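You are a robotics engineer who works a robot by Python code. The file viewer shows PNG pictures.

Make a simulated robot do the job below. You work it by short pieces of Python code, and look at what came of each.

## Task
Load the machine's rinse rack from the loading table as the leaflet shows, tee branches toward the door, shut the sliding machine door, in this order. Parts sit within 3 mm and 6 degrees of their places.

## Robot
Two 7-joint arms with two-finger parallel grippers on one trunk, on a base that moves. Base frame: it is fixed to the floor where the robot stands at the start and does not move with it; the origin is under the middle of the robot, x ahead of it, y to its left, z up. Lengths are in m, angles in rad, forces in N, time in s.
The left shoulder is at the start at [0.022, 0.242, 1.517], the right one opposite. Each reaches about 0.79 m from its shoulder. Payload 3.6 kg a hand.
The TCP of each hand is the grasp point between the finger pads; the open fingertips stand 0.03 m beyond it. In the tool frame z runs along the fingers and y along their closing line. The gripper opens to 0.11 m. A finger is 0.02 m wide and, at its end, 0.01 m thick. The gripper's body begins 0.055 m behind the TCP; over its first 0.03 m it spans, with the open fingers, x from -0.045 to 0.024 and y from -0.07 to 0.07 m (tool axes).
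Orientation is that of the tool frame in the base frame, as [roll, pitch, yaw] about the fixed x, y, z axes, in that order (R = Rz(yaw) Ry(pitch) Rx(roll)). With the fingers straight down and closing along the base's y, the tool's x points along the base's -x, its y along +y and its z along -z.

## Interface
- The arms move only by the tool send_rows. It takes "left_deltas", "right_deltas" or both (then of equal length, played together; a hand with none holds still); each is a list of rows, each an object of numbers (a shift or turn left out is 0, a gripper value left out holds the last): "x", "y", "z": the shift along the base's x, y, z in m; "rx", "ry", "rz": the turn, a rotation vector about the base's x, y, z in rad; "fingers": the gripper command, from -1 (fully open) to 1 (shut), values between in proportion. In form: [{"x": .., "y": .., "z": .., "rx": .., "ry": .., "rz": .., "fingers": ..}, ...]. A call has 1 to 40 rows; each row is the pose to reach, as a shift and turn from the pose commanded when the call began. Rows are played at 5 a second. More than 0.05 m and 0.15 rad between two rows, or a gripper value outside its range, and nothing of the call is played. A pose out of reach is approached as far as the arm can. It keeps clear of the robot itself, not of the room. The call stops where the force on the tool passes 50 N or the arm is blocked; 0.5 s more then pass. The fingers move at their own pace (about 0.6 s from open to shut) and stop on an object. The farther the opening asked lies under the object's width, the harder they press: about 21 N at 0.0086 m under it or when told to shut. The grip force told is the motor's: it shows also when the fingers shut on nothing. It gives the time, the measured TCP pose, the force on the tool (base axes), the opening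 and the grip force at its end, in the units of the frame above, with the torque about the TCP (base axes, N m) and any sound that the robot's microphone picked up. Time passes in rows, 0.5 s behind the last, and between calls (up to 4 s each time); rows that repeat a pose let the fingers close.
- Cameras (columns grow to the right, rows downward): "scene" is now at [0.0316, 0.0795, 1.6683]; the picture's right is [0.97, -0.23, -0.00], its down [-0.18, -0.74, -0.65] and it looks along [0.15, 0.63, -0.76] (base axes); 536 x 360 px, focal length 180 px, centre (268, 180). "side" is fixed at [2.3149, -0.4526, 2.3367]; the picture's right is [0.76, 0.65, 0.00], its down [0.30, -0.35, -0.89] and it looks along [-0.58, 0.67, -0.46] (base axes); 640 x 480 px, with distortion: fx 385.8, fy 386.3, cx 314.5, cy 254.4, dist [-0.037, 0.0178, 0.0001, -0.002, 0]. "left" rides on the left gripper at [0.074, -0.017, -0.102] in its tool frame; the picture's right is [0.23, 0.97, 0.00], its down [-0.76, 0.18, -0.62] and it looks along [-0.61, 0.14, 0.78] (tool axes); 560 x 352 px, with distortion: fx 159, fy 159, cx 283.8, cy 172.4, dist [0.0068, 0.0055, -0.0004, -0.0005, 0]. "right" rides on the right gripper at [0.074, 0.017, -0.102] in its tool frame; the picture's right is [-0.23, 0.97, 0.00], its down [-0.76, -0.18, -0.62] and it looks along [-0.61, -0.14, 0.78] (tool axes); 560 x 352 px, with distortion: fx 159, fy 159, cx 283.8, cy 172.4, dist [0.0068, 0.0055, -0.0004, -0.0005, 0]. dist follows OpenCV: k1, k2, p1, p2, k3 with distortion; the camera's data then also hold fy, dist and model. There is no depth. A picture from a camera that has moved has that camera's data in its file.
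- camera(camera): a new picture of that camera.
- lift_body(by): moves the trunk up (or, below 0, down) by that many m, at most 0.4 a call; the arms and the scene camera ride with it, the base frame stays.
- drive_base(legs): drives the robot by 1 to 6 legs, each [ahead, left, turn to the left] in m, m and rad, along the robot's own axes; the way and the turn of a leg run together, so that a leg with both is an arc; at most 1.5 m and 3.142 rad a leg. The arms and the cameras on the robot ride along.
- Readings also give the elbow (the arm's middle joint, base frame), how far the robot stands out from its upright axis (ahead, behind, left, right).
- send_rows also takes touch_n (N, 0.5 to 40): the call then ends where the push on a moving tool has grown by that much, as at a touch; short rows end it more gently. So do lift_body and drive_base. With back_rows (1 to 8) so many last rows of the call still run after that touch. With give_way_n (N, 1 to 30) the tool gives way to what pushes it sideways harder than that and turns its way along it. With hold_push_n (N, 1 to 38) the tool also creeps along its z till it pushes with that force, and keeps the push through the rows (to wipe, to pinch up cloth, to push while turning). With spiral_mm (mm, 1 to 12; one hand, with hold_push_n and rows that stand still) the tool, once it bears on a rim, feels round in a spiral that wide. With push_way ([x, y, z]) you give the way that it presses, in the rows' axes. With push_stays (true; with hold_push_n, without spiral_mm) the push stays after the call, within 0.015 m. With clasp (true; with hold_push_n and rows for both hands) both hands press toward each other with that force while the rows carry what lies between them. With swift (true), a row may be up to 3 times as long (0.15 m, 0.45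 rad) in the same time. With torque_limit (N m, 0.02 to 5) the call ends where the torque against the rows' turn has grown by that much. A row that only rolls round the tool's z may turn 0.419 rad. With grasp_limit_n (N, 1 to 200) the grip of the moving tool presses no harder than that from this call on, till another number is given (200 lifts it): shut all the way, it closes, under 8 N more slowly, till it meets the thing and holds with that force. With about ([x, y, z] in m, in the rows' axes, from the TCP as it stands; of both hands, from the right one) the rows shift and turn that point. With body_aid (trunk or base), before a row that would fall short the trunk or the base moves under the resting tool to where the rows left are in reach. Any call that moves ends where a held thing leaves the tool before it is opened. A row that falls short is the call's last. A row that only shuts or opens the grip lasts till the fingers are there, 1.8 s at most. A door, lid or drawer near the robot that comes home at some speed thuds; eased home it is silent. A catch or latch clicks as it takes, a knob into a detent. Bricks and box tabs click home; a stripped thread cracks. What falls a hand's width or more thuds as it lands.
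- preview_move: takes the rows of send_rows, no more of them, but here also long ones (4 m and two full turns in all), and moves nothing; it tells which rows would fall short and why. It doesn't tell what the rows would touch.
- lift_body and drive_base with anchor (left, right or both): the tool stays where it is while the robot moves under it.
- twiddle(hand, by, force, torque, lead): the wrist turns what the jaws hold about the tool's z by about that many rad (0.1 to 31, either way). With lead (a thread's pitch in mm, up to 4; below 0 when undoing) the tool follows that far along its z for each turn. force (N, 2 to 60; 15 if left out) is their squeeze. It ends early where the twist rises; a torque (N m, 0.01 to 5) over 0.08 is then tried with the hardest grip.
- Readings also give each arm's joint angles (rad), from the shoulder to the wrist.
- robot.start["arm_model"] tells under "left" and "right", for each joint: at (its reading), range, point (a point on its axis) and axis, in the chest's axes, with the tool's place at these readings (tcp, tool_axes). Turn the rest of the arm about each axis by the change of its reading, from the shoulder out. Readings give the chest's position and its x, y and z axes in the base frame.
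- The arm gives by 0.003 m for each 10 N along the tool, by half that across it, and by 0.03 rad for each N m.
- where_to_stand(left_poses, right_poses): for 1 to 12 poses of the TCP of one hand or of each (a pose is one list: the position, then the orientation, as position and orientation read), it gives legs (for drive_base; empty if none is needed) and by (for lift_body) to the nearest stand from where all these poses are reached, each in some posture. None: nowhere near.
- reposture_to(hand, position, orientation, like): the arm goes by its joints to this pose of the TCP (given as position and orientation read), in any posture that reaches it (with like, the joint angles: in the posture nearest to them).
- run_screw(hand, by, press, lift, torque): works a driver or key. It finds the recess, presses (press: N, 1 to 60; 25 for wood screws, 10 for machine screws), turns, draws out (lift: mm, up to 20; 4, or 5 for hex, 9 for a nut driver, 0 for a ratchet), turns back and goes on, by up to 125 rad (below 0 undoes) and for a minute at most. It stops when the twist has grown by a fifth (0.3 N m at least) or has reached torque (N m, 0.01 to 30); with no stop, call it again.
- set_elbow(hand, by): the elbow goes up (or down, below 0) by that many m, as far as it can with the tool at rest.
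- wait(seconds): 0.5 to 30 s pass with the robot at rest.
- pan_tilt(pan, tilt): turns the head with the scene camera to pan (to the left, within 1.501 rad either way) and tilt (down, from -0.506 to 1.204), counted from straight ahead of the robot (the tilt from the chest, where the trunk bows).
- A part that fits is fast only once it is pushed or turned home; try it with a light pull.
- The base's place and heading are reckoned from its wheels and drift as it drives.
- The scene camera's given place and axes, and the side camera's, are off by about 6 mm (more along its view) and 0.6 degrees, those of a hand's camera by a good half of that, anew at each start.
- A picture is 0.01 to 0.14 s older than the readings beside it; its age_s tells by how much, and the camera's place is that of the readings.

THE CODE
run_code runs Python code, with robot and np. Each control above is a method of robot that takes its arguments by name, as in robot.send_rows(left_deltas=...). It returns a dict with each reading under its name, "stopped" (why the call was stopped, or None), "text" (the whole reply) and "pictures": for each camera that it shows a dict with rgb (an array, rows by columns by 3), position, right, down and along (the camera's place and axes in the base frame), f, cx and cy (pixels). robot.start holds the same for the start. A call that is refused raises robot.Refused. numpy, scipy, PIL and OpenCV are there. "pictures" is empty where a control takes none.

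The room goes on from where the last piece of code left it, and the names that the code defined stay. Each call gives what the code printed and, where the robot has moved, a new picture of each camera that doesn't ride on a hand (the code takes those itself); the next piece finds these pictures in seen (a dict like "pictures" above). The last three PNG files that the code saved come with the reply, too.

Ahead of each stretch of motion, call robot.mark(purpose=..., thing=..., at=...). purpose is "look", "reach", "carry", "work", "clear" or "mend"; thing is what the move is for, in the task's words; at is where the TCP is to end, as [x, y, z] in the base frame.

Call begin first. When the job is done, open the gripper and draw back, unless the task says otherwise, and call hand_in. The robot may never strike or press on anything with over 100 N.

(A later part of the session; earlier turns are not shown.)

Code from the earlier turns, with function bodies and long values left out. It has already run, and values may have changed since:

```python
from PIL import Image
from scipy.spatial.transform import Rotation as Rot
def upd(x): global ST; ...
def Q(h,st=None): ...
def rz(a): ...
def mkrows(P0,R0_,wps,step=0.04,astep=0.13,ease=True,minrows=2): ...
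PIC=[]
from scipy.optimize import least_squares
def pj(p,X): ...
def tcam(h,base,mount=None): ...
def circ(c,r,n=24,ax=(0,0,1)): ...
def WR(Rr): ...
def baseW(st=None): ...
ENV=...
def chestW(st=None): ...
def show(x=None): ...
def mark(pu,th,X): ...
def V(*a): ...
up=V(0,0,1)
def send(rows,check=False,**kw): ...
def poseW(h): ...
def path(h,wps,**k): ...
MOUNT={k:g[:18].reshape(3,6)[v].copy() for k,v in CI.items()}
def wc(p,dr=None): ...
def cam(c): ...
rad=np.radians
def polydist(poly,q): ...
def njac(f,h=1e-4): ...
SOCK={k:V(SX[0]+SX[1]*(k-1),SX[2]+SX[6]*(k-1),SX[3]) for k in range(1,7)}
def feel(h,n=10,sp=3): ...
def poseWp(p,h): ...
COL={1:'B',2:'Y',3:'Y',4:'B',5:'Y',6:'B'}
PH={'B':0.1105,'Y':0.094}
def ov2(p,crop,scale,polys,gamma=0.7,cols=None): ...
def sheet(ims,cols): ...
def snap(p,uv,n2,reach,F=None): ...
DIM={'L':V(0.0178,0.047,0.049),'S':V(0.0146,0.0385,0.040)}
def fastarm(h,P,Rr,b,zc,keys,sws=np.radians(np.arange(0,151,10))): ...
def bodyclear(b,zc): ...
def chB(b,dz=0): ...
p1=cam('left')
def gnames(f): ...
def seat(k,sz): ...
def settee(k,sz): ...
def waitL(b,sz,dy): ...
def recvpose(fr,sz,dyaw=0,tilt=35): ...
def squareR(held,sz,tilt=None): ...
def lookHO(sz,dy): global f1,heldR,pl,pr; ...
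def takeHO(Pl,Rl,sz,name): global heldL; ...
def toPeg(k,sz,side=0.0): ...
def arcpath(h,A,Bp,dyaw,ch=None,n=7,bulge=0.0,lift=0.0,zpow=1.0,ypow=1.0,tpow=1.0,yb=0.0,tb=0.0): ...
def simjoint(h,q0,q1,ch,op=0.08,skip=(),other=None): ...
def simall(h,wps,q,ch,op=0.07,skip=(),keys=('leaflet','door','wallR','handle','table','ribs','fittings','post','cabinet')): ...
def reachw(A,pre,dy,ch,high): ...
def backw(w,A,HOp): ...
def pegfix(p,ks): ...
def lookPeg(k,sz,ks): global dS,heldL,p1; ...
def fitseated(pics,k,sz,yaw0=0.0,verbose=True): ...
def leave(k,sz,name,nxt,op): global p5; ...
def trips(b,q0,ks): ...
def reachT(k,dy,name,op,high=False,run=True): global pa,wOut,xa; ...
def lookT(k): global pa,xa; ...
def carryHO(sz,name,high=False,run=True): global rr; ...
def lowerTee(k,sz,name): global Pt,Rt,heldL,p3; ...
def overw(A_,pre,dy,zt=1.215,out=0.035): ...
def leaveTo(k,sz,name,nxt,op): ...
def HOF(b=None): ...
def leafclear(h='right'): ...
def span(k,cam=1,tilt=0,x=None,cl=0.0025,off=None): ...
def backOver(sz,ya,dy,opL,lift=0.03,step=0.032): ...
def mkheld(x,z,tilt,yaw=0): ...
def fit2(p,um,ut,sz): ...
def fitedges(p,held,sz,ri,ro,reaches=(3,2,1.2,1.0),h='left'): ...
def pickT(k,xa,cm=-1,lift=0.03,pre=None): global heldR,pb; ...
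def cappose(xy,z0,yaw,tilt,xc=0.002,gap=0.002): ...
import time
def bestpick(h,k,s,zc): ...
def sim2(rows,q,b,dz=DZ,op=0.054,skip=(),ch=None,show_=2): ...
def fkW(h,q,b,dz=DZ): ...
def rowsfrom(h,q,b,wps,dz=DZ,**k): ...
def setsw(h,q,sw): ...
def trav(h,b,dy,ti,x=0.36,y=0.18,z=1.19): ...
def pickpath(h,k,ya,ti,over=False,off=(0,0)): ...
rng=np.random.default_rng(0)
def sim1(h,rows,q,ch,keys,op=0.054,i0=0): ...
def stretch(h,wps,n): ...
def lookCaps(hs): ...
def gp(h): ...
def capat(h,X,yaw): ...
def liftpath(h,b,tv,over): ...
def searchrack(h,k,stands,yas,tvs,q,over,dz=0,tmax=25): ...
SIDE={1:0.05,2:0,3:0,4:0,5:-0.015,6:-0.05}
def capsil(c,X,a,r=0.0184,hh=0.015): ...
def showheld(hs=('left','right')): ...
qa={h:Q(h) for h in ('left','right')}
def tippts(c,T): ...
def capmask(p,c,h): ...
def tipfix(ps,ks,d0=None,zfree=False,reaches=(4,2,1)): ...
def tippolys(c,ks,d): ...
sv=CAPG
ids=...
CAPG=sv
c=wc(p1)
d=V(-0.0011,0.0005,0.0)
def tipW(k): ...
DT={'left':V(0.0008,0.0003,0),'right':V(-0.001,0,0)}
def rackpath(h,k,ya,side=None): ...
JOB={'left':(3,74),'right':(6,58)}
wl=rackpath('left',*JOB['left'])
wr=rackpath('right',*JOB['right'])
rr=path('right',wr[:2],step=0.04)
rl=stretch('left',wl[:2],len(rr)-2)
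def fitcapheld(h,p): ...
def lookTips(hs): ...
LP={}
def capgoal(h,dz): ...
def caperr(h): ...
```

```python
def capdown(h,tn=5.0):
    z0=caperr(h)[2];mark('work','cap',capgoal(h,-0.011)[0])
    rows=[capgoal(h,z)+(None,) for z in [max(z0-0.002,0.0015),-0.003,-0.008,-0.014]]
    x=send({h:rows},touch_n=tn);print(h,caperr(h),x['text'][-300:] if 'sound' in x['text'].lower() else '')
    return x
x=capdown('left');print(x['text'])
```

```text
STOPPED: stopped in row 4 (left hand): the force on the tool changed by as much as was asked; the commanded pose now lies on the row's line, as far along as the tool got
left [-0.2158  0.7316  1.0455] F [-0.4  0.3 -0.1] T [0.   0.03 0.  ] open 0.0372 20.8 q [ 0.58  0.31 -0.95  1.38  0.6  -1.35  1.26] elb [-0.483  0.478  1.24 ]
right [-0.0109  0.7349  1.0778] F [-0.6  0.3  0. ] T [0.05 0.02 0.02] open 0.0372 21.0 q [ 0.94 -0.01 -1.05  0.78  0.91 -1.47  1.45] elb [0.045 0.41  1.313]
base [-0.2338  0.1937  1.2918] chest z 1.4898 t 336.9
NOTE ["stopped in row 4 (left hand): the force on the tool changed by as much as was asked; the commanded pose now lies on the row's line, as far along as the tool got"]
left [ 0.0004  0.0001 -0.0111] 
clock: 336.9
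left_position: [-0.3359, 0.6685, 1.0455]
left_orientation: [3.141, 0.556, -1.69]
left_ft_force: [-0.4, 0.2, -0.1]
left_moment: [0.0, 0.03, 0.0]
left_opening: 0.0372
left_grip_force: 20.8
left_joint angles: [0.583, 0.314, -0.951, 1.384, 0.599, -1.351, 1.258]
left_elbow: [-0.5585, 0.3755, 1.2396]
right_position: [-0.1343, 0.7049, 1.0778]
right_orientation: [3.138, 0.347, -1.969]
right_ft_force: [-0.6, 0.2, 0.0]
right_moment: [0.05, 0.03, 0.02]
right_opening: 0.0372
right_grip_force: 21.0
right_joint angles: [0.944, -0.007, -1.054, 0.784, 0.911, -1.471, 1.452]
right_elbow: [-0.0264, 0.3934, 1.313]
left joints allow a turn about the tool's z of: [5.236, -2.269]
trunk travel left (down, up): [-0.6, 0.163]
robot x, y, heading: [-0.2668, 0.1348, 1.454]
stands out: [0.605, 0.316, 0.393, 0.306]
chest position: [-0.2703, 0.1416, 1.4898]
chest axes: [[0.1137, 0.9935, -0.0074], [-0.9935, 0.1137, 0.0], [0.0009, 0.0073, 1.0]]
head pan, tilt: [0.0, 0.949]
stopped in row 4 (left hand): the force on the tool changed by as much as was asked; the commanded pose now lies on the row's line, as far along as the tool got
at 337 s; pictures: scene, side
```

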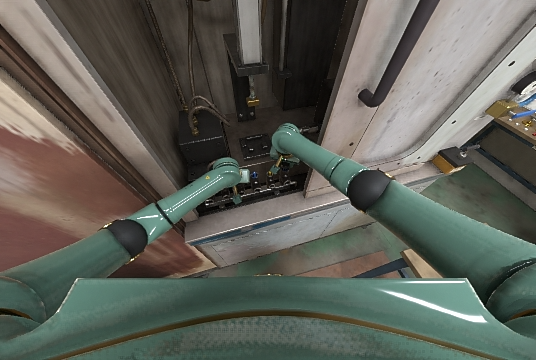

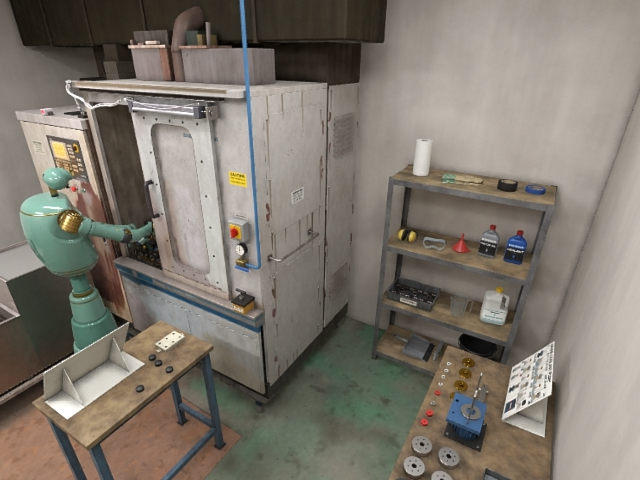

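```python
x=feel('left',12,3);print(caperr('left'));print(x['text'][x['text'].find('head pan'):])
def viewcap(h):
    p=cam(h);c=wc(p);S=capsil(tcam(h,p,MOUNT[h]),*CAPG[h]);m=S.mean(0).astype(int);return ov2(c,(m[0]-70,m[1]-70,m[0]+70,m[1]+40),7,[S])
Image.fromarray(viewcap('left')).save('a.png')
```

```text
left [-0.2148  0.732   1.0448] F [ 0.2 -2.   6.5] T [ 0.09 -0.   -0.01] open 0.0372 21.3 q [ 0.56  0.29 -0.91  1.38  0.56 -1.35  1.25] elb [-0.478  0.472  1.235]
right [-0.0103  0.7349  1.079 ] F [ 0.4 -0.5 -0.8] T [ 0.    0.03 -0.02] open 0.0372 21.2 q [ 0.94 -0.01 -1.05  0.79  0.91 -1.47  1.45] elb [0.048 0.412 1.313]
base [-0.2338  0.1937  1.2918] chest z 1.4893 t 353.8
NOTE ['the left tool went since the first touch: [0.0004, 0.0004, -0.0001]']
[ 0.0013  0.0008 -0.0117]
head pan, tilt: [0.0, 0.949]
at 354 s; pictures: scene, side, a.png
```

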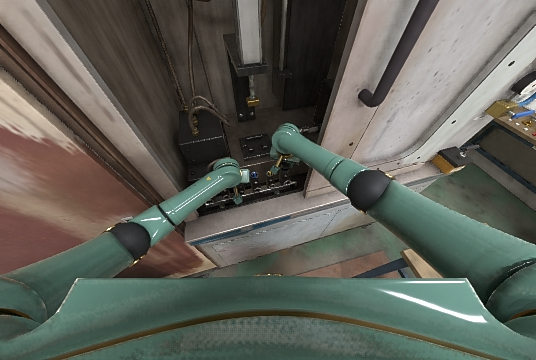

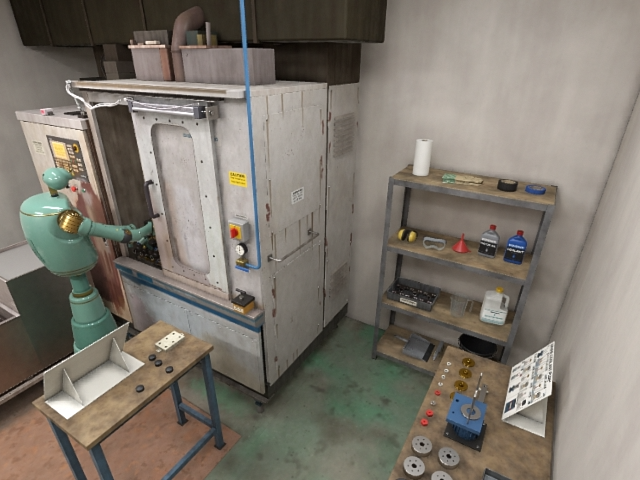

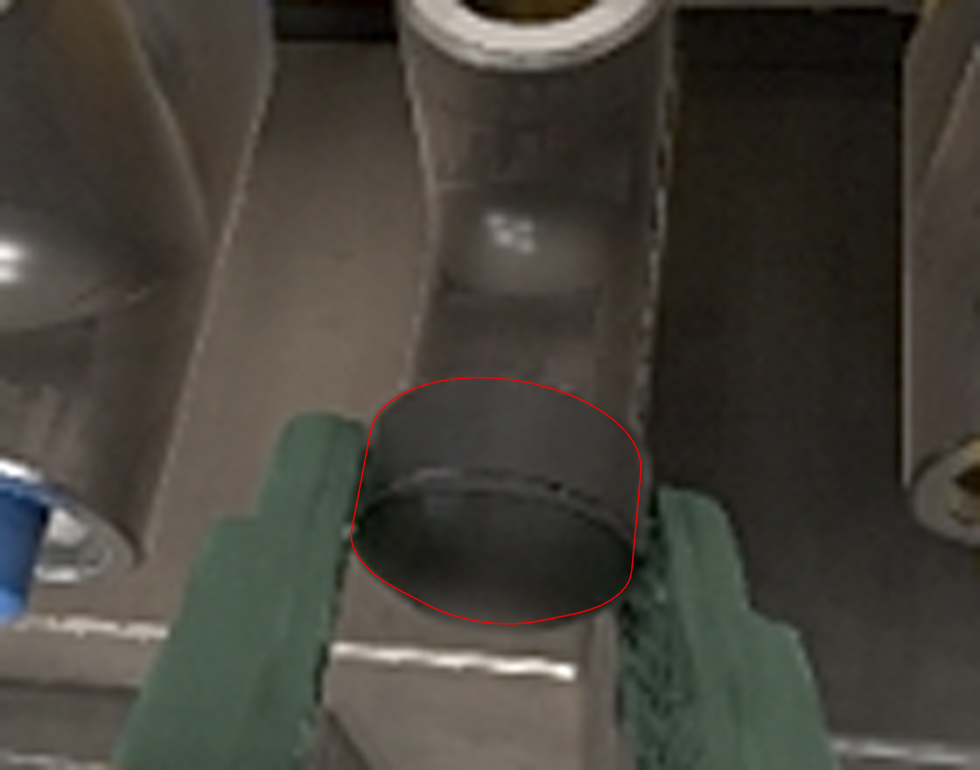

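```python
def press(h,n=18,rows=5):
    x=upd(robot.send_rows(**{h+'_deltas':[{}]*rows},hold_push_n=n,push_way=[0,0,-1]));show();print(h,caperr(h),x.get(h+'_mean force'));return x
x=press('left',18,6)
Image.fromarray(viewcap('left')).save('a.png')
```

```text
left [-0.2151  0.732   1.0447] F [-0.9 -1.5 20.4] T [0.12 0.17 0.01] open 0.0372 20.8 q [ 0.56  0.3  -0.92  1.37  0.57 -1.34  1.23] elb [-0.482  0.472  1.236]
right [-0.0104  0.7328  1.0774] F [ 0.2 -0.5 -0.8] T [0.   0.01 0.01] open 0.0372 21.0 q [ 0.94 -0.01 -1.05  0.78  0.91 -1.47  1.45] elb [0.048 0.412 1.313]
base [-0.2338  0.1936  1.2918] chest z 1.4899 t 355.1
left [ 0.0011  0.0008 -0.0118] [-0.79, -2.6, 16.04]
at 355 s; pictures: scene, side, a.png
```

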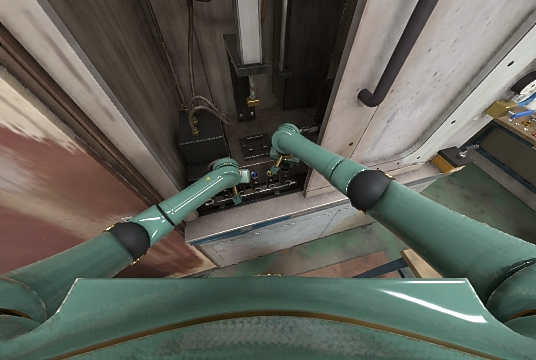

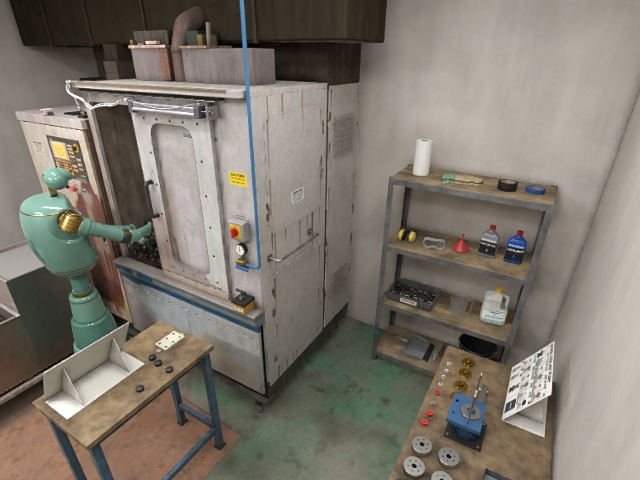

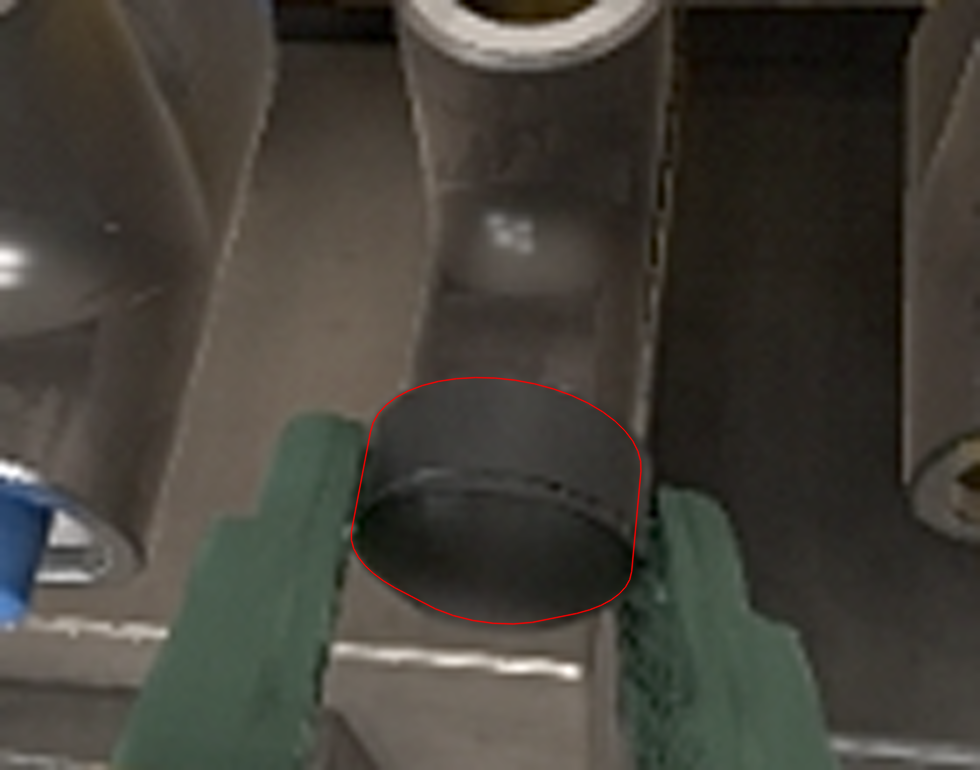

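```python
x=upd(robot.wait(seconds=0.5));print(x['left_mean force'],caperr('left'))
f0=x['left_mean force'][2]
dz=0.0025+max(f0,0)*0.00026
mark('work','cap',poseW('left')[0]+0.002*up)
x=upd(robot.send_rows(left_deltas=[{'z':dz/2},{'z':dz},{'z':dz},{'z':dz}]));show();print(x.get('left_mean force'),caperr('left'))
Image.fromarray(viewcap('left')).save('a.png')
```

```text
[-0.82, -2.98, 18.11] [ 0.0012  0.0008 -0.0118]
left [-0.2151  0.7322  1.045 ] F [ 0.2 -1.1  2.6] T [ 0.02 -0.    0.01] open 0.0372 21.1 q [ 0.56  0.3  -0.91  1.38  0.58 -1.34  1.23] elb [-0.482  0.472  1.236]
right [-0.0105  0.7353  1.0786] F [-0.2  0.5 -0.1] T [-0.02 -0.04 -0.03] open 0.0372 21.0 q [ 0.94 -0.01 -1.05  0.79  0.91 -1.48  1.45] elb [0.048 0.412 1.313]
base [-0.2337  0.1937  1.2918] chest z 1.489 t 356.5
[0.33, -0.98, 3.32] [ 0.0014  0.0007 -0.0116]
at 357 s; pictures: scene, side, a.png
```

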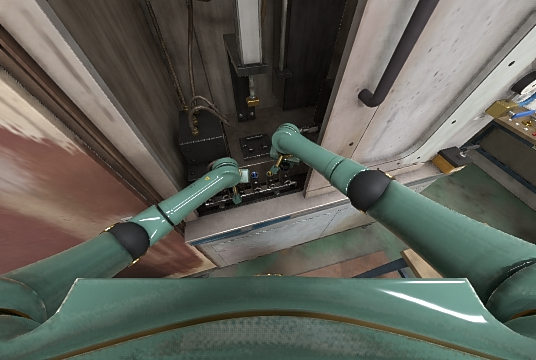

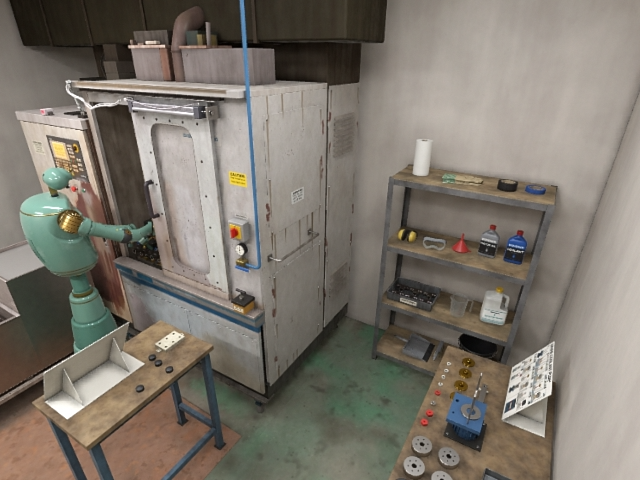

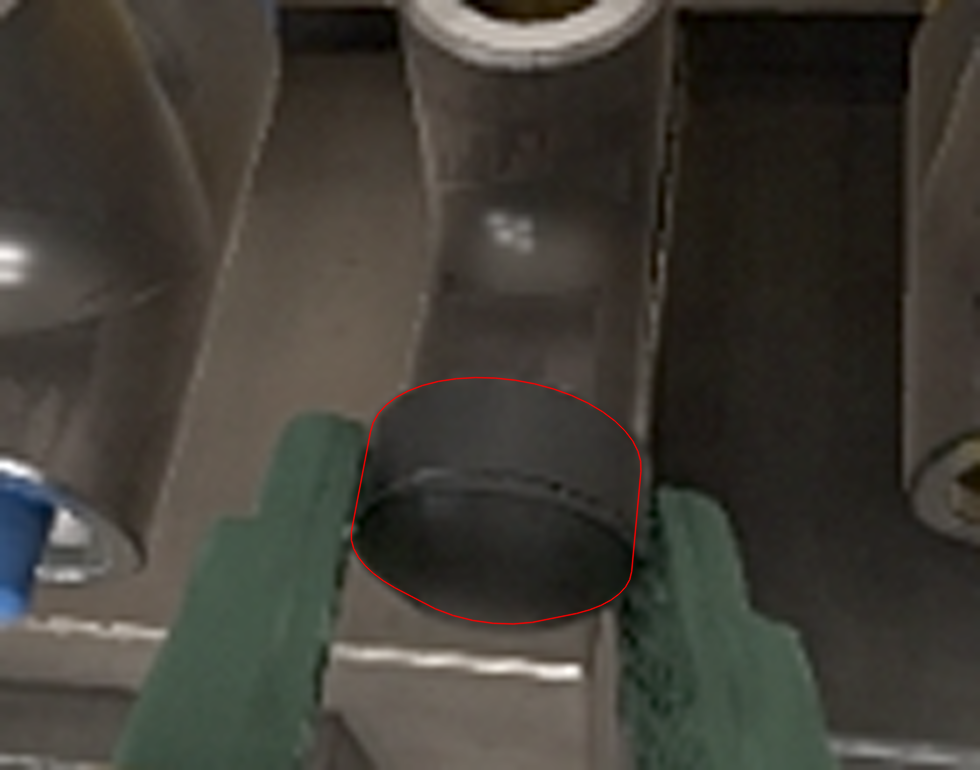

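```python
dz=0.004
x=upd(robot.send_rows(left_deltas=[{'z':dz/2},{'z':dz},{'z':dz},{'z':dz}]));show();print(x.get('left_mean force'),caperr('left'))
Image.fromarray(viewcap('left')).save('a.png')
```

```text
left [-0.216   0.731   1.0476] F [ 1.3 -2.8 -1.3] T [-0.03 -0.02 -0.01] open 0.0372 20.8 q [ 0.56  0.3  -0.91  1.39  0.59 -1.36  1.23] elb [-0.483  0.471  1.235]
right [-0.0104  0.7356  1.0784] F [-0.7 -0.1 -0.6] T [-0.01  0.02  0.02] open 0.0372 21.1 q [ 0.94 -0.01 -1.05  0.79  0.91 -1.48  1.45] elb [0.048 0.412 1.313]
base [-0.2338  0.1936  1.2918] chest z 1.4891 t 357.4
[1.22, -1.55, -1.5] [ 0.0004 -0.0006 -0.009 ]
at 357 s; pictures: scene, side, a.png
```

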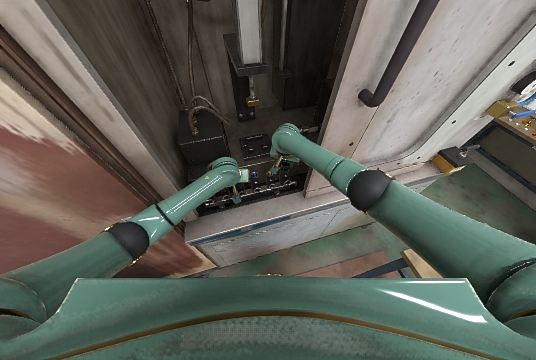

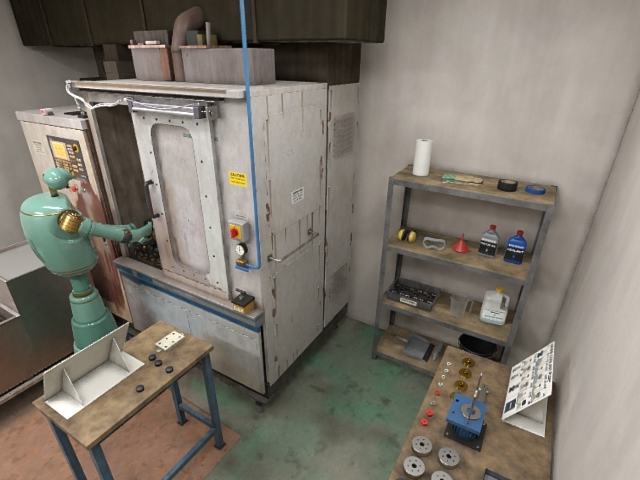

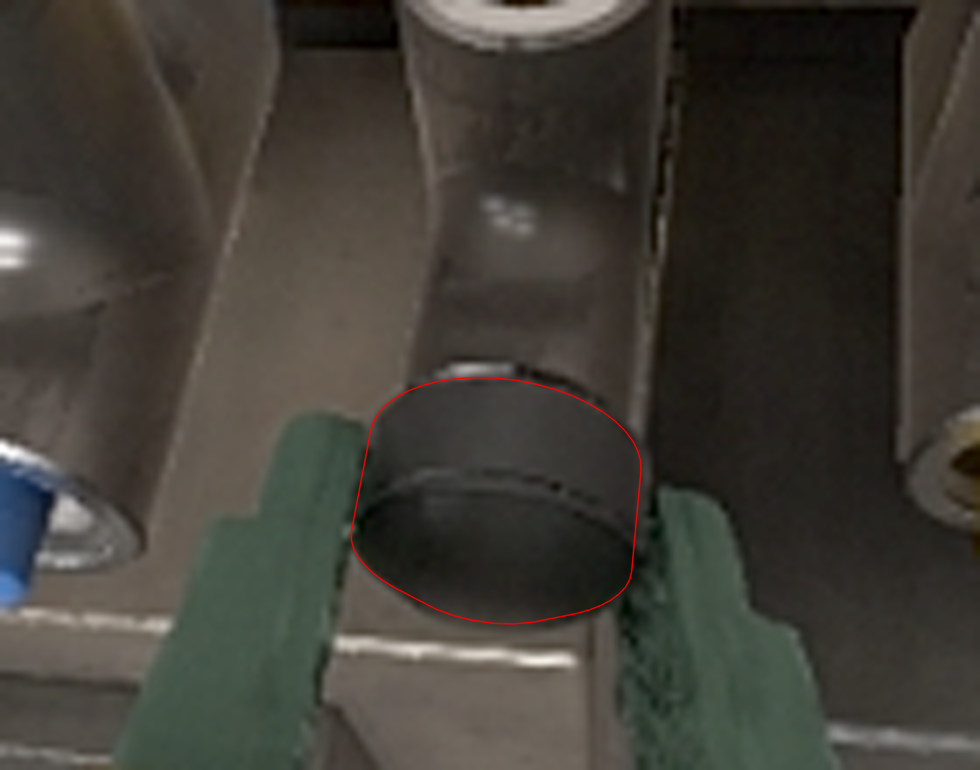

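```python
known=('clock','left_','right_','trunk','robot x','stands','chest','head','left joints','right joints');last=None
for i,p in enumerate(PIC):
    for key in ('st','stn'):
        s=p.get(key)
        if not isinstance(s,dict) or 'text' not in s: continue
        ex=[l for l in s['text'].split('\n') if not l.startswith(known) and not l.startswith('stopped in row')]
        if ex and (s['clock'],ex)!=last: print(i,key,s['clock'],ex,s.get('left_mean force'),s.get('right_mean force'));last=(s['clock'],ex)
```

```text
22 st 35.6 ['heard: snap'] None None
32 st 58.4 ['heard: snap'] None None
44 st 88.1 ['cut short: leg 1'] None None
49 st 94.5 ['the left tool went since the first touch: [0.0003, -0.0002, -0.0005]', 'heard: snap'] [-0.39, -0.32, 3.2] [-0.03, -0.09, -0.34]
50 st 97.8 ['the right tool went since the first touch: [0.0004, -0.0005, -0.0008]', 'heard: snap'] [0.19, -2.07, -5.67] [1.72, -1.07, 2.64]
54 st 104.4 ['cut short: leg 1'] None None
64 st 120.0 ['cut short: leg 1'] None None
69 st 126.8 ['the left tool went since the first touch: [0.0002, -0.0006, -0.0003]', 'heard: snap'] [-0.03, 0.69, 2.78] [-0.14, -0.04, -0.2]
72 st 135.4 ['the right tool went since the first touch: [0.0003, 0.0008, -0.0007]', 'heard: snap'] [0.08, 0.15, 0.09] [0.48, 1.69, 3.0]
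173 st 353.8 ['the left tool went since the first touch: [0.0004, 0.0004, -0.0001]'] [0.05, 0.01, 7.43] [0.01, 0.04, -0.32]
at 357 s; pictures: none, as the robot has not moved
```

```python
ims=[]
sv=CAPG;CAPG={}
for i,ks in ((153,(3,4,6)),(148,(2,3,5)),(170,())):
    p=PIC[i]
    if not ks: continue
    c=wc(p);d=tipfix([p],range(1,7),zfree=True,reaches=(5,2,1))[0];print(i,d)
    for k in ks:
        sz='LSSLSL'[k-1];T=tipW(k)+d;m=pj(c,(T-0.01*up)[None])[0][0].astype(int)
        polys=[pj(c,circ(T-z*up,DIM[sz][0],60))[0] for z in (0.010,0.014)]+tippolys(c,[k],d)
        ims.append(ov2(c,(m[0]-37,m[1]-30,m[0]+37,m[1]+26),8,polys,cols=[(255,0,0),(0,255,0),(255,0,0)]))
CAPG=sv
Image.fromarray(sheet(ims,3)).save('a.png')
```

```text
153 [-0.0005 -0.0026  0.0007]
148 [-0.001  -0.0017  0.0006]
at 357 s; pictures: a.png
```

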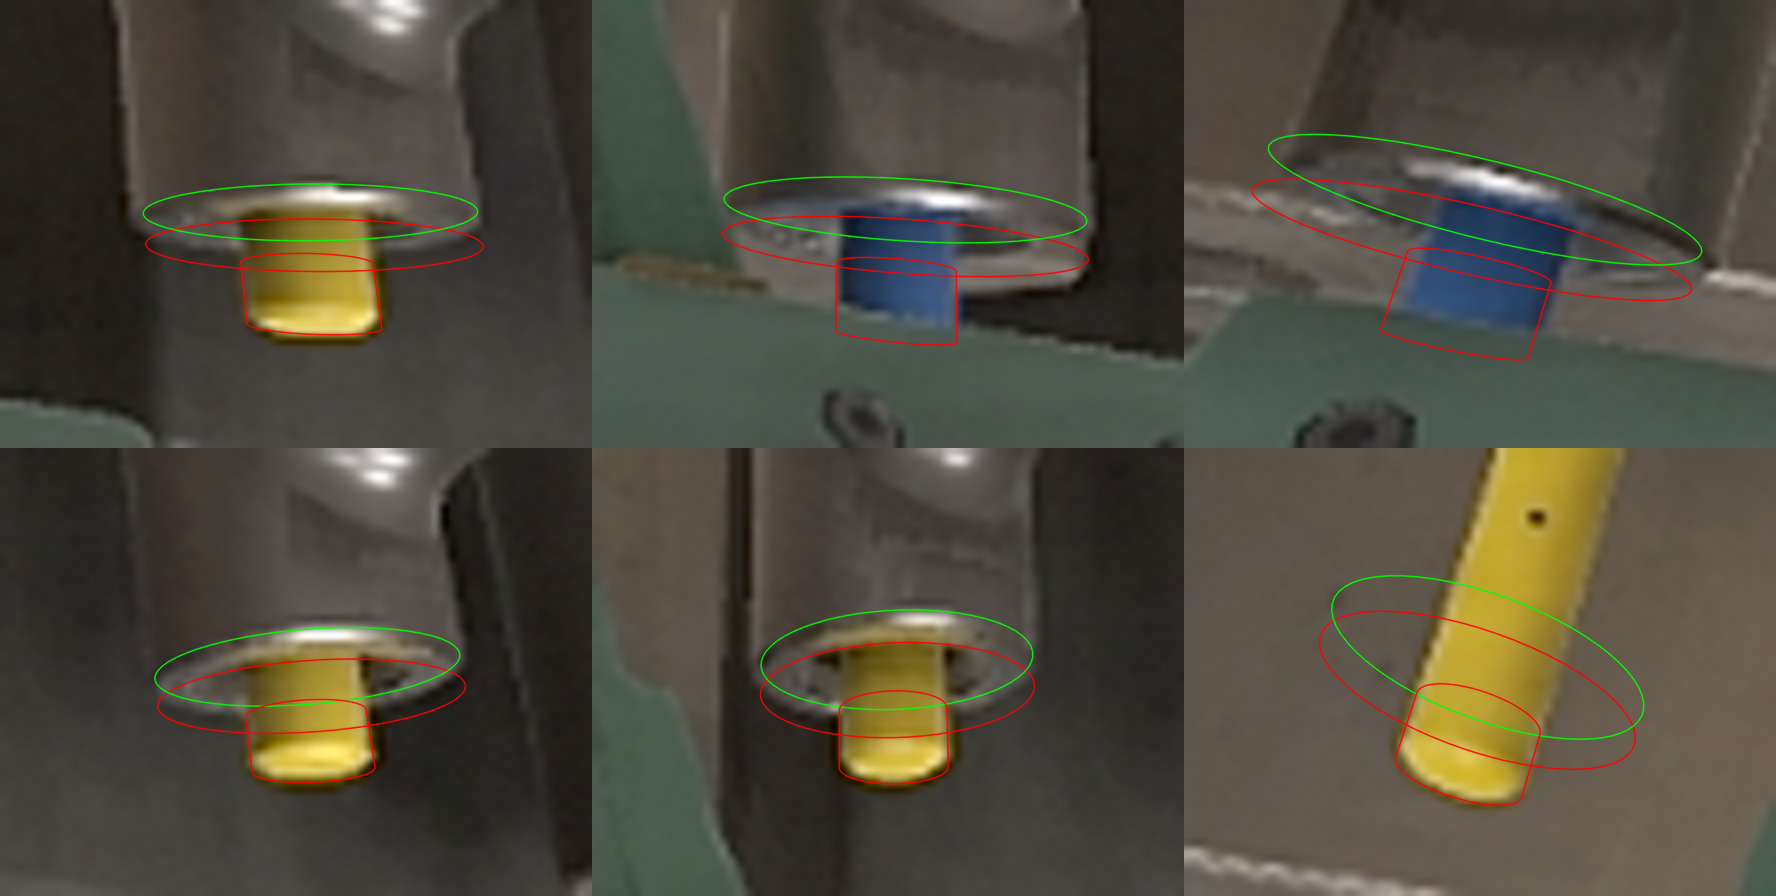

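```python
print(caperr('right'))
x=capdown('right')
Image.fromarray(viewcap('right')).save('a.png')
```

```text
[0.0028 0.0001 0.0052]
STOPPED: stopped in row 4 (right hand): the force on the tool changed by as much as was asked; the commanded pose now lies on the row's line, as far along as the tool got
left [-0.2162  0.7333  1.049 ] F [ 0.3 -2.4 -1.8] T [-0.05 -0.   -0.01] open 0.0372 21.5 q [ 0.56  0.3  -0.9   1.39  0.59 -1.36  1.23] elb [-0.481  0.474  1.238]
right [-0.0133  0.7352  1.0642] F [-0.1 -0.3 -0.2] T [ 0.03 -0.01 -0.02] open 0.0372 21.2 q [ 0.94 -0.04 -1.06  0.71  0.88 -1.4   1.42] elb [0.035 0.413 1.315]
base [-0.2338  0.1936  1.2918] chest z 1.4891 t 359.1
NOTE ["stopped in row 4 (right hand): the force on the tool changed by as much as was asked; the commanded pose now lies on the row's line, as far along as the tool got"]
right [-0.0001 -0.0003 -0.009 ]
at 359 s; pictures: scene, side, a.png
```

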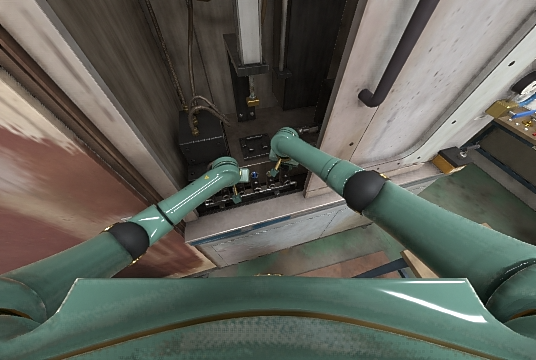

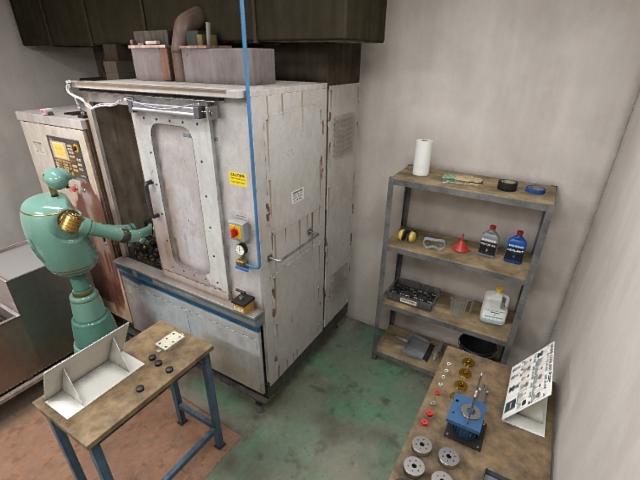

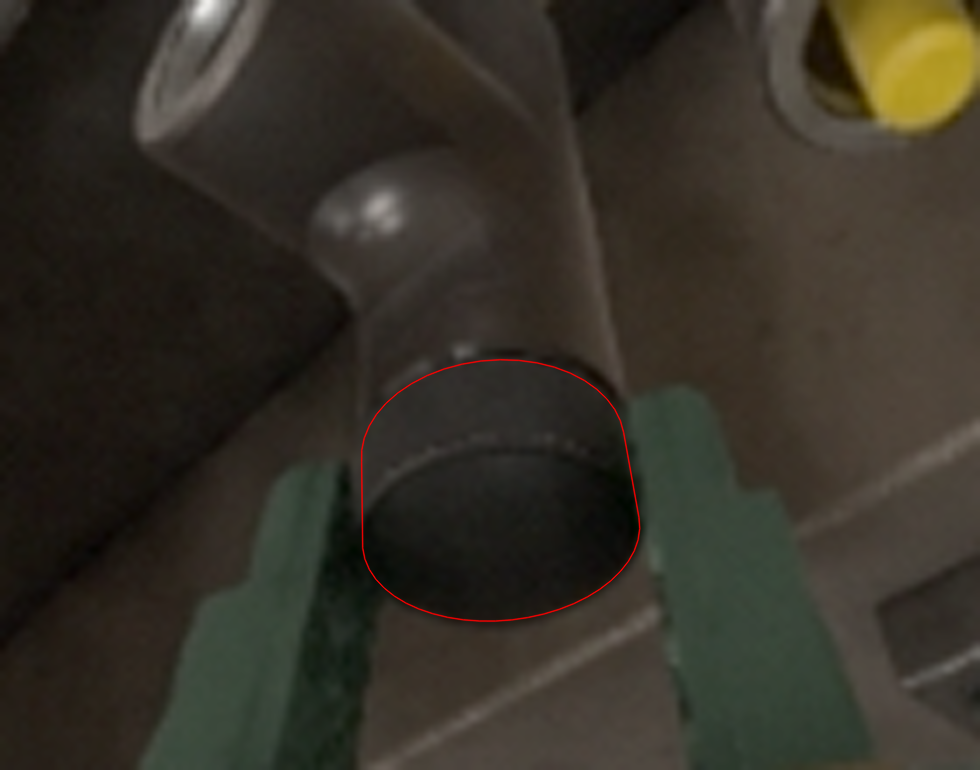

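```python
x=press('right',28,7)
Image.fromarray(viewcap('right')).save('a.png')
```

```text
left [-0.2157  0.7308  1.0506] F [1.  1.9 0.3] T [ 0.1  -0.02  0.  ] open 0.0372 21.3 q [ 0.56  0.3  -0.9   1.39  0.59 -1.36  1.23] elb [-0.481  0.474  1.238]
right [-0.0138  0.7384  1.0619] F [ 4.1 -4.5 27. ] T [ 0.02 -0.17 -0.07] open 0.0378 21.1 q [ 0.95 -0.06 -1.07  0.66  0.86 -1.37  1.41] elb [0.032 0.415 1.318]
base [-0.2337  0.1937  1.2918] chest z 1.4896 t 360.6
right [-0.0002  0.0032 -0.0112] [3.67, -2.39, 20.67]
at 361 s; pictures: scene, side, a.png
```

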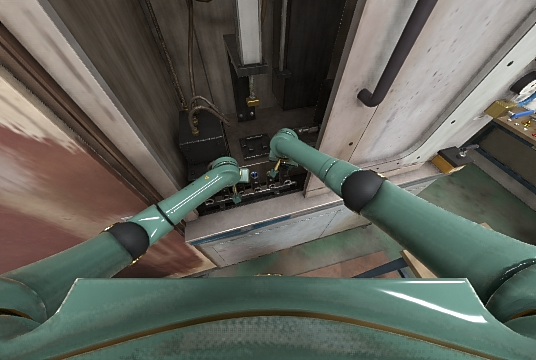

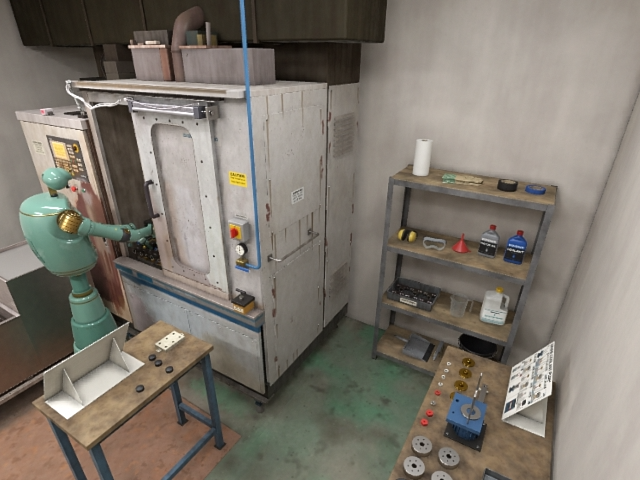

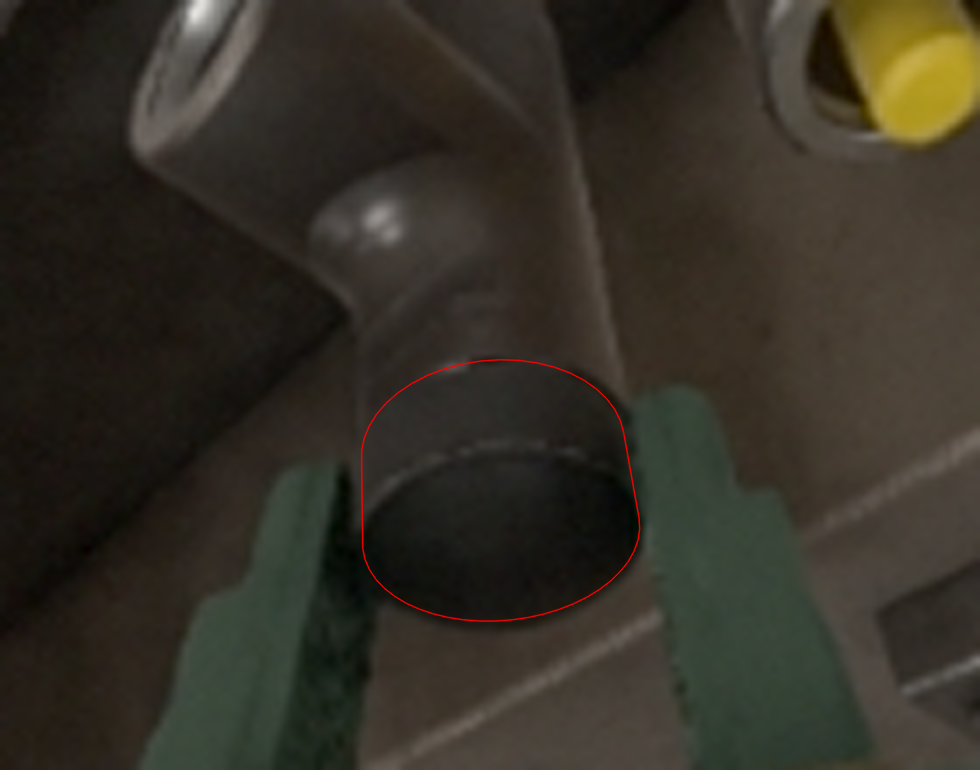

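```python
Rb=WR(np.eye(3)).T
def drow(v,f=None):
    v=Rb@np.array(v,float);d=dict(x=v[0],y=v[1],z=v[2])
    if f is not None: d['fingers']=f
    return d
mark('work','cap',poseW('right')[0])
rr=[drow([0,0,0.007]),drow([0,0,0.0135]),drow([0,0,0.0135]),drow([0,0,0.0135])]
rl=[drow([0,0,-0.001]),drow([0,0,-0.003]),drow([0,0,-0.003]),drow([0,0,-0.003])]
x=upd(robot.send_rows(left_deltas=rl,right_deltas=rr));show()
for h in JOB: print(h,caperr(h),x.get(h+'_mean force'))
Image.fromarray(sheet([viewcap('left'),viewcap('right')],2)[::1,:1900]).save('a.png')
```

```text
left [-0.2169  0.7326  1.0467] F [ 1.2 -2.2  1.3] T [-0.11 -0.02  0.  ] open 0.0372 20.9 q [ 0.56  0.3  -0.9   1.39  0.59 -1.36  1.23] elb [-0.484  0.474  1.235]
right [-0.0134  0.7381  1.0623] F [ 1.   1.1 -1.7] T [ 0.06 -0.06 -0.01] open 0.0374 21.3 q [ 0.94 -0.04 -1.06  0.7   0.87 -1.4   1.42] elb [0.035 0.413 1.312]
base [-0.2338  0.1937  1.2918] chest z 1.4897 t 361.5
left [-0.0005  0.001  -0.0099] [1.25, -2.07, 0.9]
right [-0.0001  0.0025 -0.0109] [0.8, 1.29, -0.6]
at 362 s; pictures: scene, side, a.png
```

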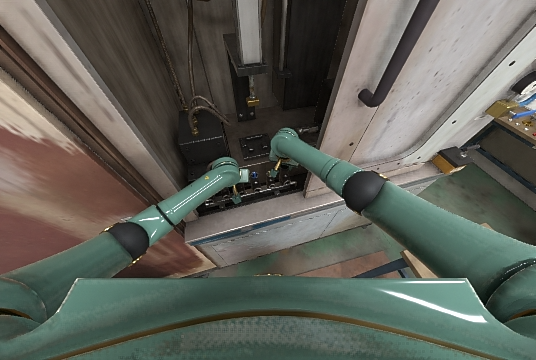

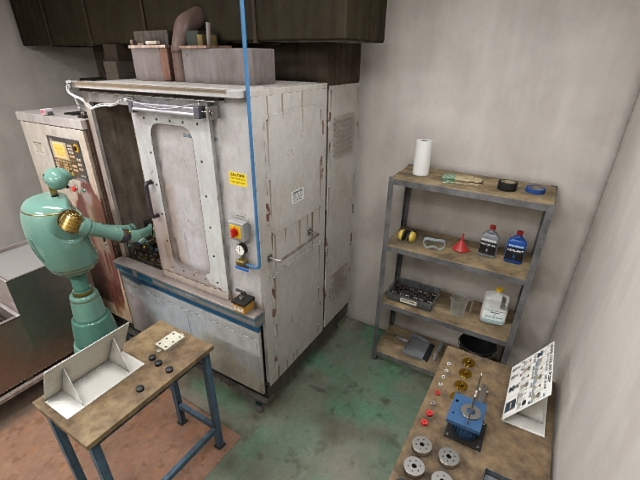

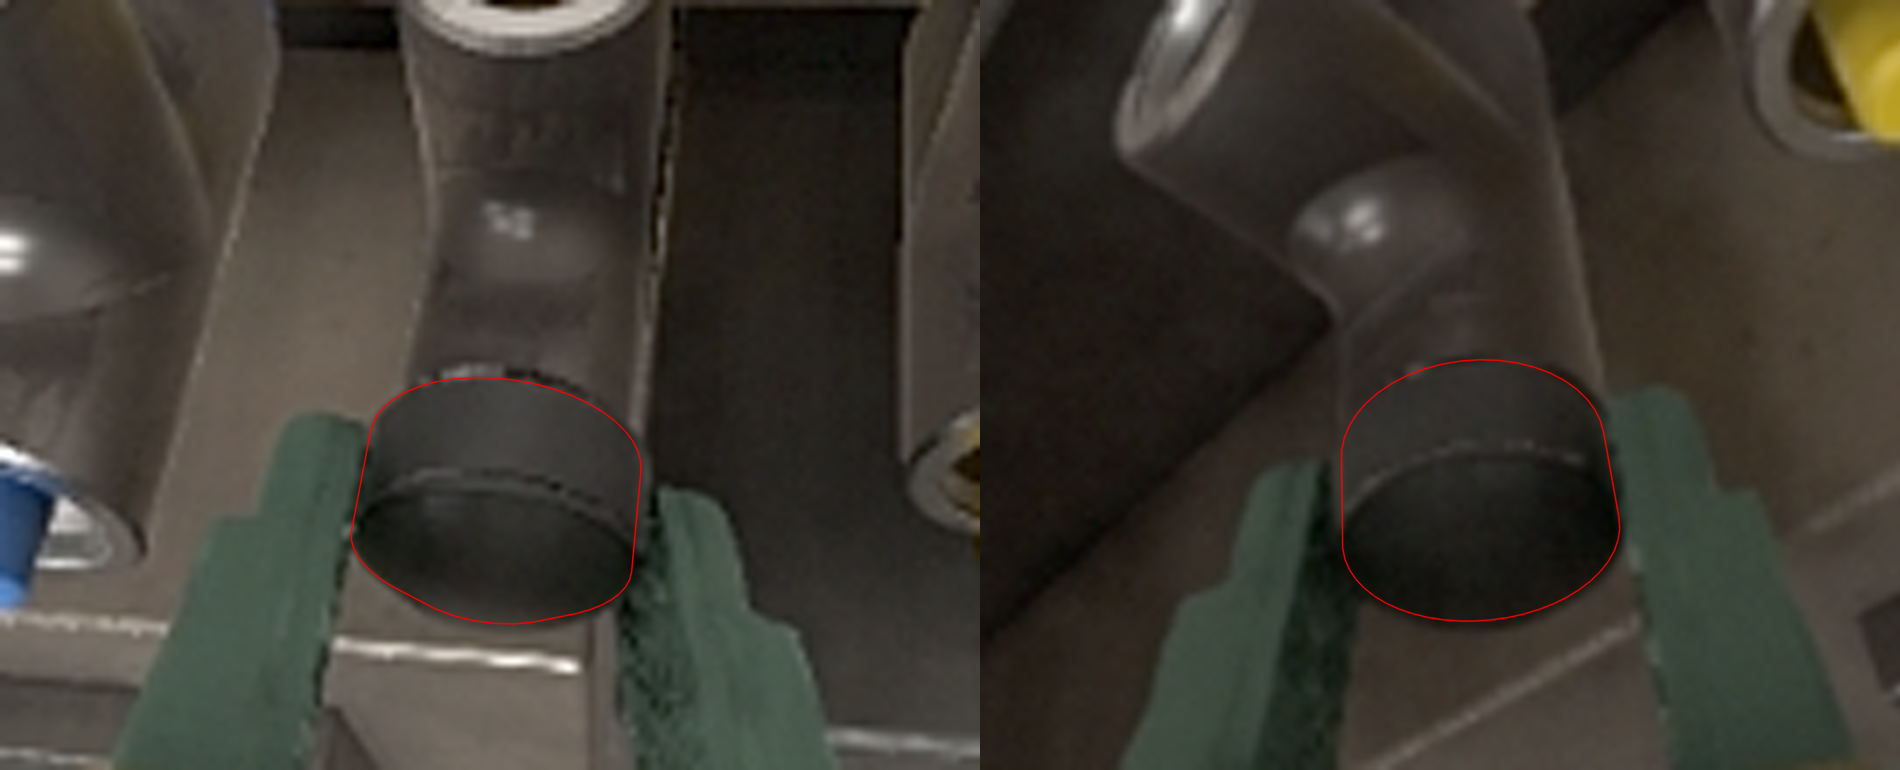

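```python
def setcap(k):
    T=tipW(k);ENV['K%d'%k]=(T+V(-0.0185,-0.0185,-0.013),T+V(0.0185,0.0185,0.009),None,None)
def leavepath(h,k,tvp):
    P,Rr=poseW(h);return [(P+V(0,0,0.028)-0.008*Rr[:,2],Rr),(P+V(SIDE[k],-0.095,0.045),Rr),tvp]
b0=baseW();qa={h:Q(h) for h in ('left','right')}
def searchpick(h,kfrom,k,stands,zcs,tvs,picks,over,tmax=25,zc0=1.49,sws=(None,)):
    LQ={}
    for tv in tvs:
        rows=path(h,leavepath(h,kfrom,trav(h,b0,*tv)),step=0.045);q1,s1,i1=sim1(h,rows,qa[h],chestW(),('door','handle','post','cabinet'),0.054)
        if s1>0.75: LQ[tv]=(q1,s1,i1,len(rows))
    res={};t0=time.time();print(h,len(LQ),'of',len(tvs));n=0
    while time.time()-t0<tmax:
        T=stands[rng.integers(len(stands))];zc=zcs[rng.integers(len(zcs))];tv=list(LQ)[rng.integers(len(LQ))];pk=picks[rng.integers(len(picks))];b=V(T[0],T[1],rad(T[2]));q1,s1,i1,n1=LQ[tv];dz=zc-1.4902
        wp=pickpath(h,k,*pk,over=False);sh=np.r_[b[:2],zc]+rz(b[2])@V(0.034,0.242 if h=='left' else -0.242,0)
        if np.linalg.norm(wp[-1][0]-0.1897*wp[-1][1][:,2]-sh)>0.585: continue
        r_=fastarm(h,*wp[-1],b,zc,('leaflet',))
        if r_ is None or r_[0]<0.025: continue
        sw=sws[rng.integers(len(sws))]
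        if sw: q1=setsw(h,{h:q1},sw)[h]
        a=fkW(h,q1,b,dz)
        if over: wp=[(V(wp[-1][0][0],wp[-1][0][1],min(1.08,a[0][2]-0.04)),wp[-1][1]),(wp[-1][0]+0.05*up,wp[-1][1]),wp[-1]]
        rows=[a+(None,)]+mkrows(*a,wp,step=0.045);q2,s2,i2=sim1(h,rows,q1,chB(b,dz),('leaflet',),0.054);n+=1
        r_=(round(min(s1,s2)-0.004*(n1+len(rows))-0.1*bool(sw),3),n1,len(rows),tv,pk,sw,i2)
        if (T,zc) not in res or r_[0]>res[T,zc][0]: res[T,zc]=r_
    print(n);return res
stands=[(x,y,hd) for x in (0.225,) for y in (-0.12,-0.08,-0.04,0.0) for hd in (20,27,34)]
stands=[T for T in stands if bodyclear(V(T[0],T[1],rad(T[2])),1.43)>0.03];print(len(stands))
tvs=[(dy,ti,x,y,z) for dy in (0,25) for ti in (20,) for x in (0.40,0.45) for y in (0.15,0.23,0.3) for z in (1.22,1.26)]
R6_=searchpick('right',6,6,stands,(1.42,1.45),tvs,[(ya,ti) for ya in (45,60,75) for ti in (10,15,20)],True,tmax=40,sws=(None,None,90))
for key,v in sorted(R6_.items(),key=lambda x:-x[1][0])[:12]: print(key,v)
```

```text
12
right 17 of 24
584
((0.225, -0.08, 27), 1.45) (1.016, 12, 9, (25, 20, 0.4, 0.23, 1.22), (45, 10), 90, (0.0, 0.32, 0.87, 0.2, (0.039, 'leaflet', 'fore', 8), 95))
((0.225, -0.04, 27), 1.42) (1.016, 12, 9, (25, 20, 0.4, 0.23, 1.22), (45, 10), 90, (0.0, 0.32, 0.91, 0.17, (0.04, 'leaflet', 'fore', 8), 99))
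((0.225, -0.12, 27), 1.42) (1.012, 12, 10, (25, 20, 0.4, 0.23, 1.22), (75, 10), 90, (0.0, 0.32, 0.98, 0.23, (0.039, 'leaflet', 'fore', 9), 90))
((0.225, -0.04, 27), 1.45) (1.012, 12, 10, (25, 20, 0.4, 0.23, 1.22), (60, 10), 90, (0.0, 0.32, 0.82, 0.21, (0.044, 'leaflet', 'fore', 9), 99))
((0.225, -0.08, 34), 1.42) (1.012, 12, 10, (25, 20, 0.4, 0.23, 1.22), (60, 10), 90, (0.0, 0.32, 0.86, 0.18, (0.048, 'leaflet', 'hand', 0), 101))
((0.225, 0.0, 27), 1.45) (1.008, 12, 11, (25, 20, 0.4, 0.23, 1.22), (45, 10), 90, (0.0, 0.32, 0.78, 0.15, (0.044, 'leaflet', 'fore', 10), 104))
((0.225, -0.12, 34), 1.45) (1.008, 11, 12, (25, 20, 0.4, 0.15, 1.26), (45, 10), 90, (0.0, 0.31, 0.83, 0.16, (0.046, 'leaflet', 'hand', 7), 100))
((0.225, -0.04, 34), 1.42) (1.0, 11, 14, (25, 20, 0.4, 0.15, 1.26), (60, 20), 90, (0.0, 0.29, 0.51, 0.17, (0.05, 'leaflet', 'hand', 1), 113))
((0.225, 0.0, 34), 1.45) (1.0, 10, 15, (0, 20, 0.4, 0.15, 1.22), (60, 15), 90, (0.0, 0.29, 0.49, 0.25, (0.056, 'leaflet', 'hand', 10), 118))
((0.225, -0.12, 34), 1.42) (1.0, 16, 9, (25, 20, 0.4, 0.3, 1.22), (75, 15), 90, (0.0, 0.37, 0.87, 0.19, (0.045, 'leaflet', 'fore', 8), 91))
((0.225, 0.0, 34), 1.42) (1.0, 13, 12, (0, 20, 0.4, 0.23, 1.22), (45, 10), 90, (0.0, 0.3, 0.75, 0.24, (0.044, 'leaflet', 'hand', 7), 112))
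((0.225, 0.0, 27), 1.42) (1.0, 11, 14, (25, 20, 0.4, 0.15, 1.22), (45, 10), 90, (0.0, 0.34, 0.82, 0.15, (0.039, 'leaflet', 'hand', 1), 106))
at 362 s; pictures: none, as the robot has not moved
```

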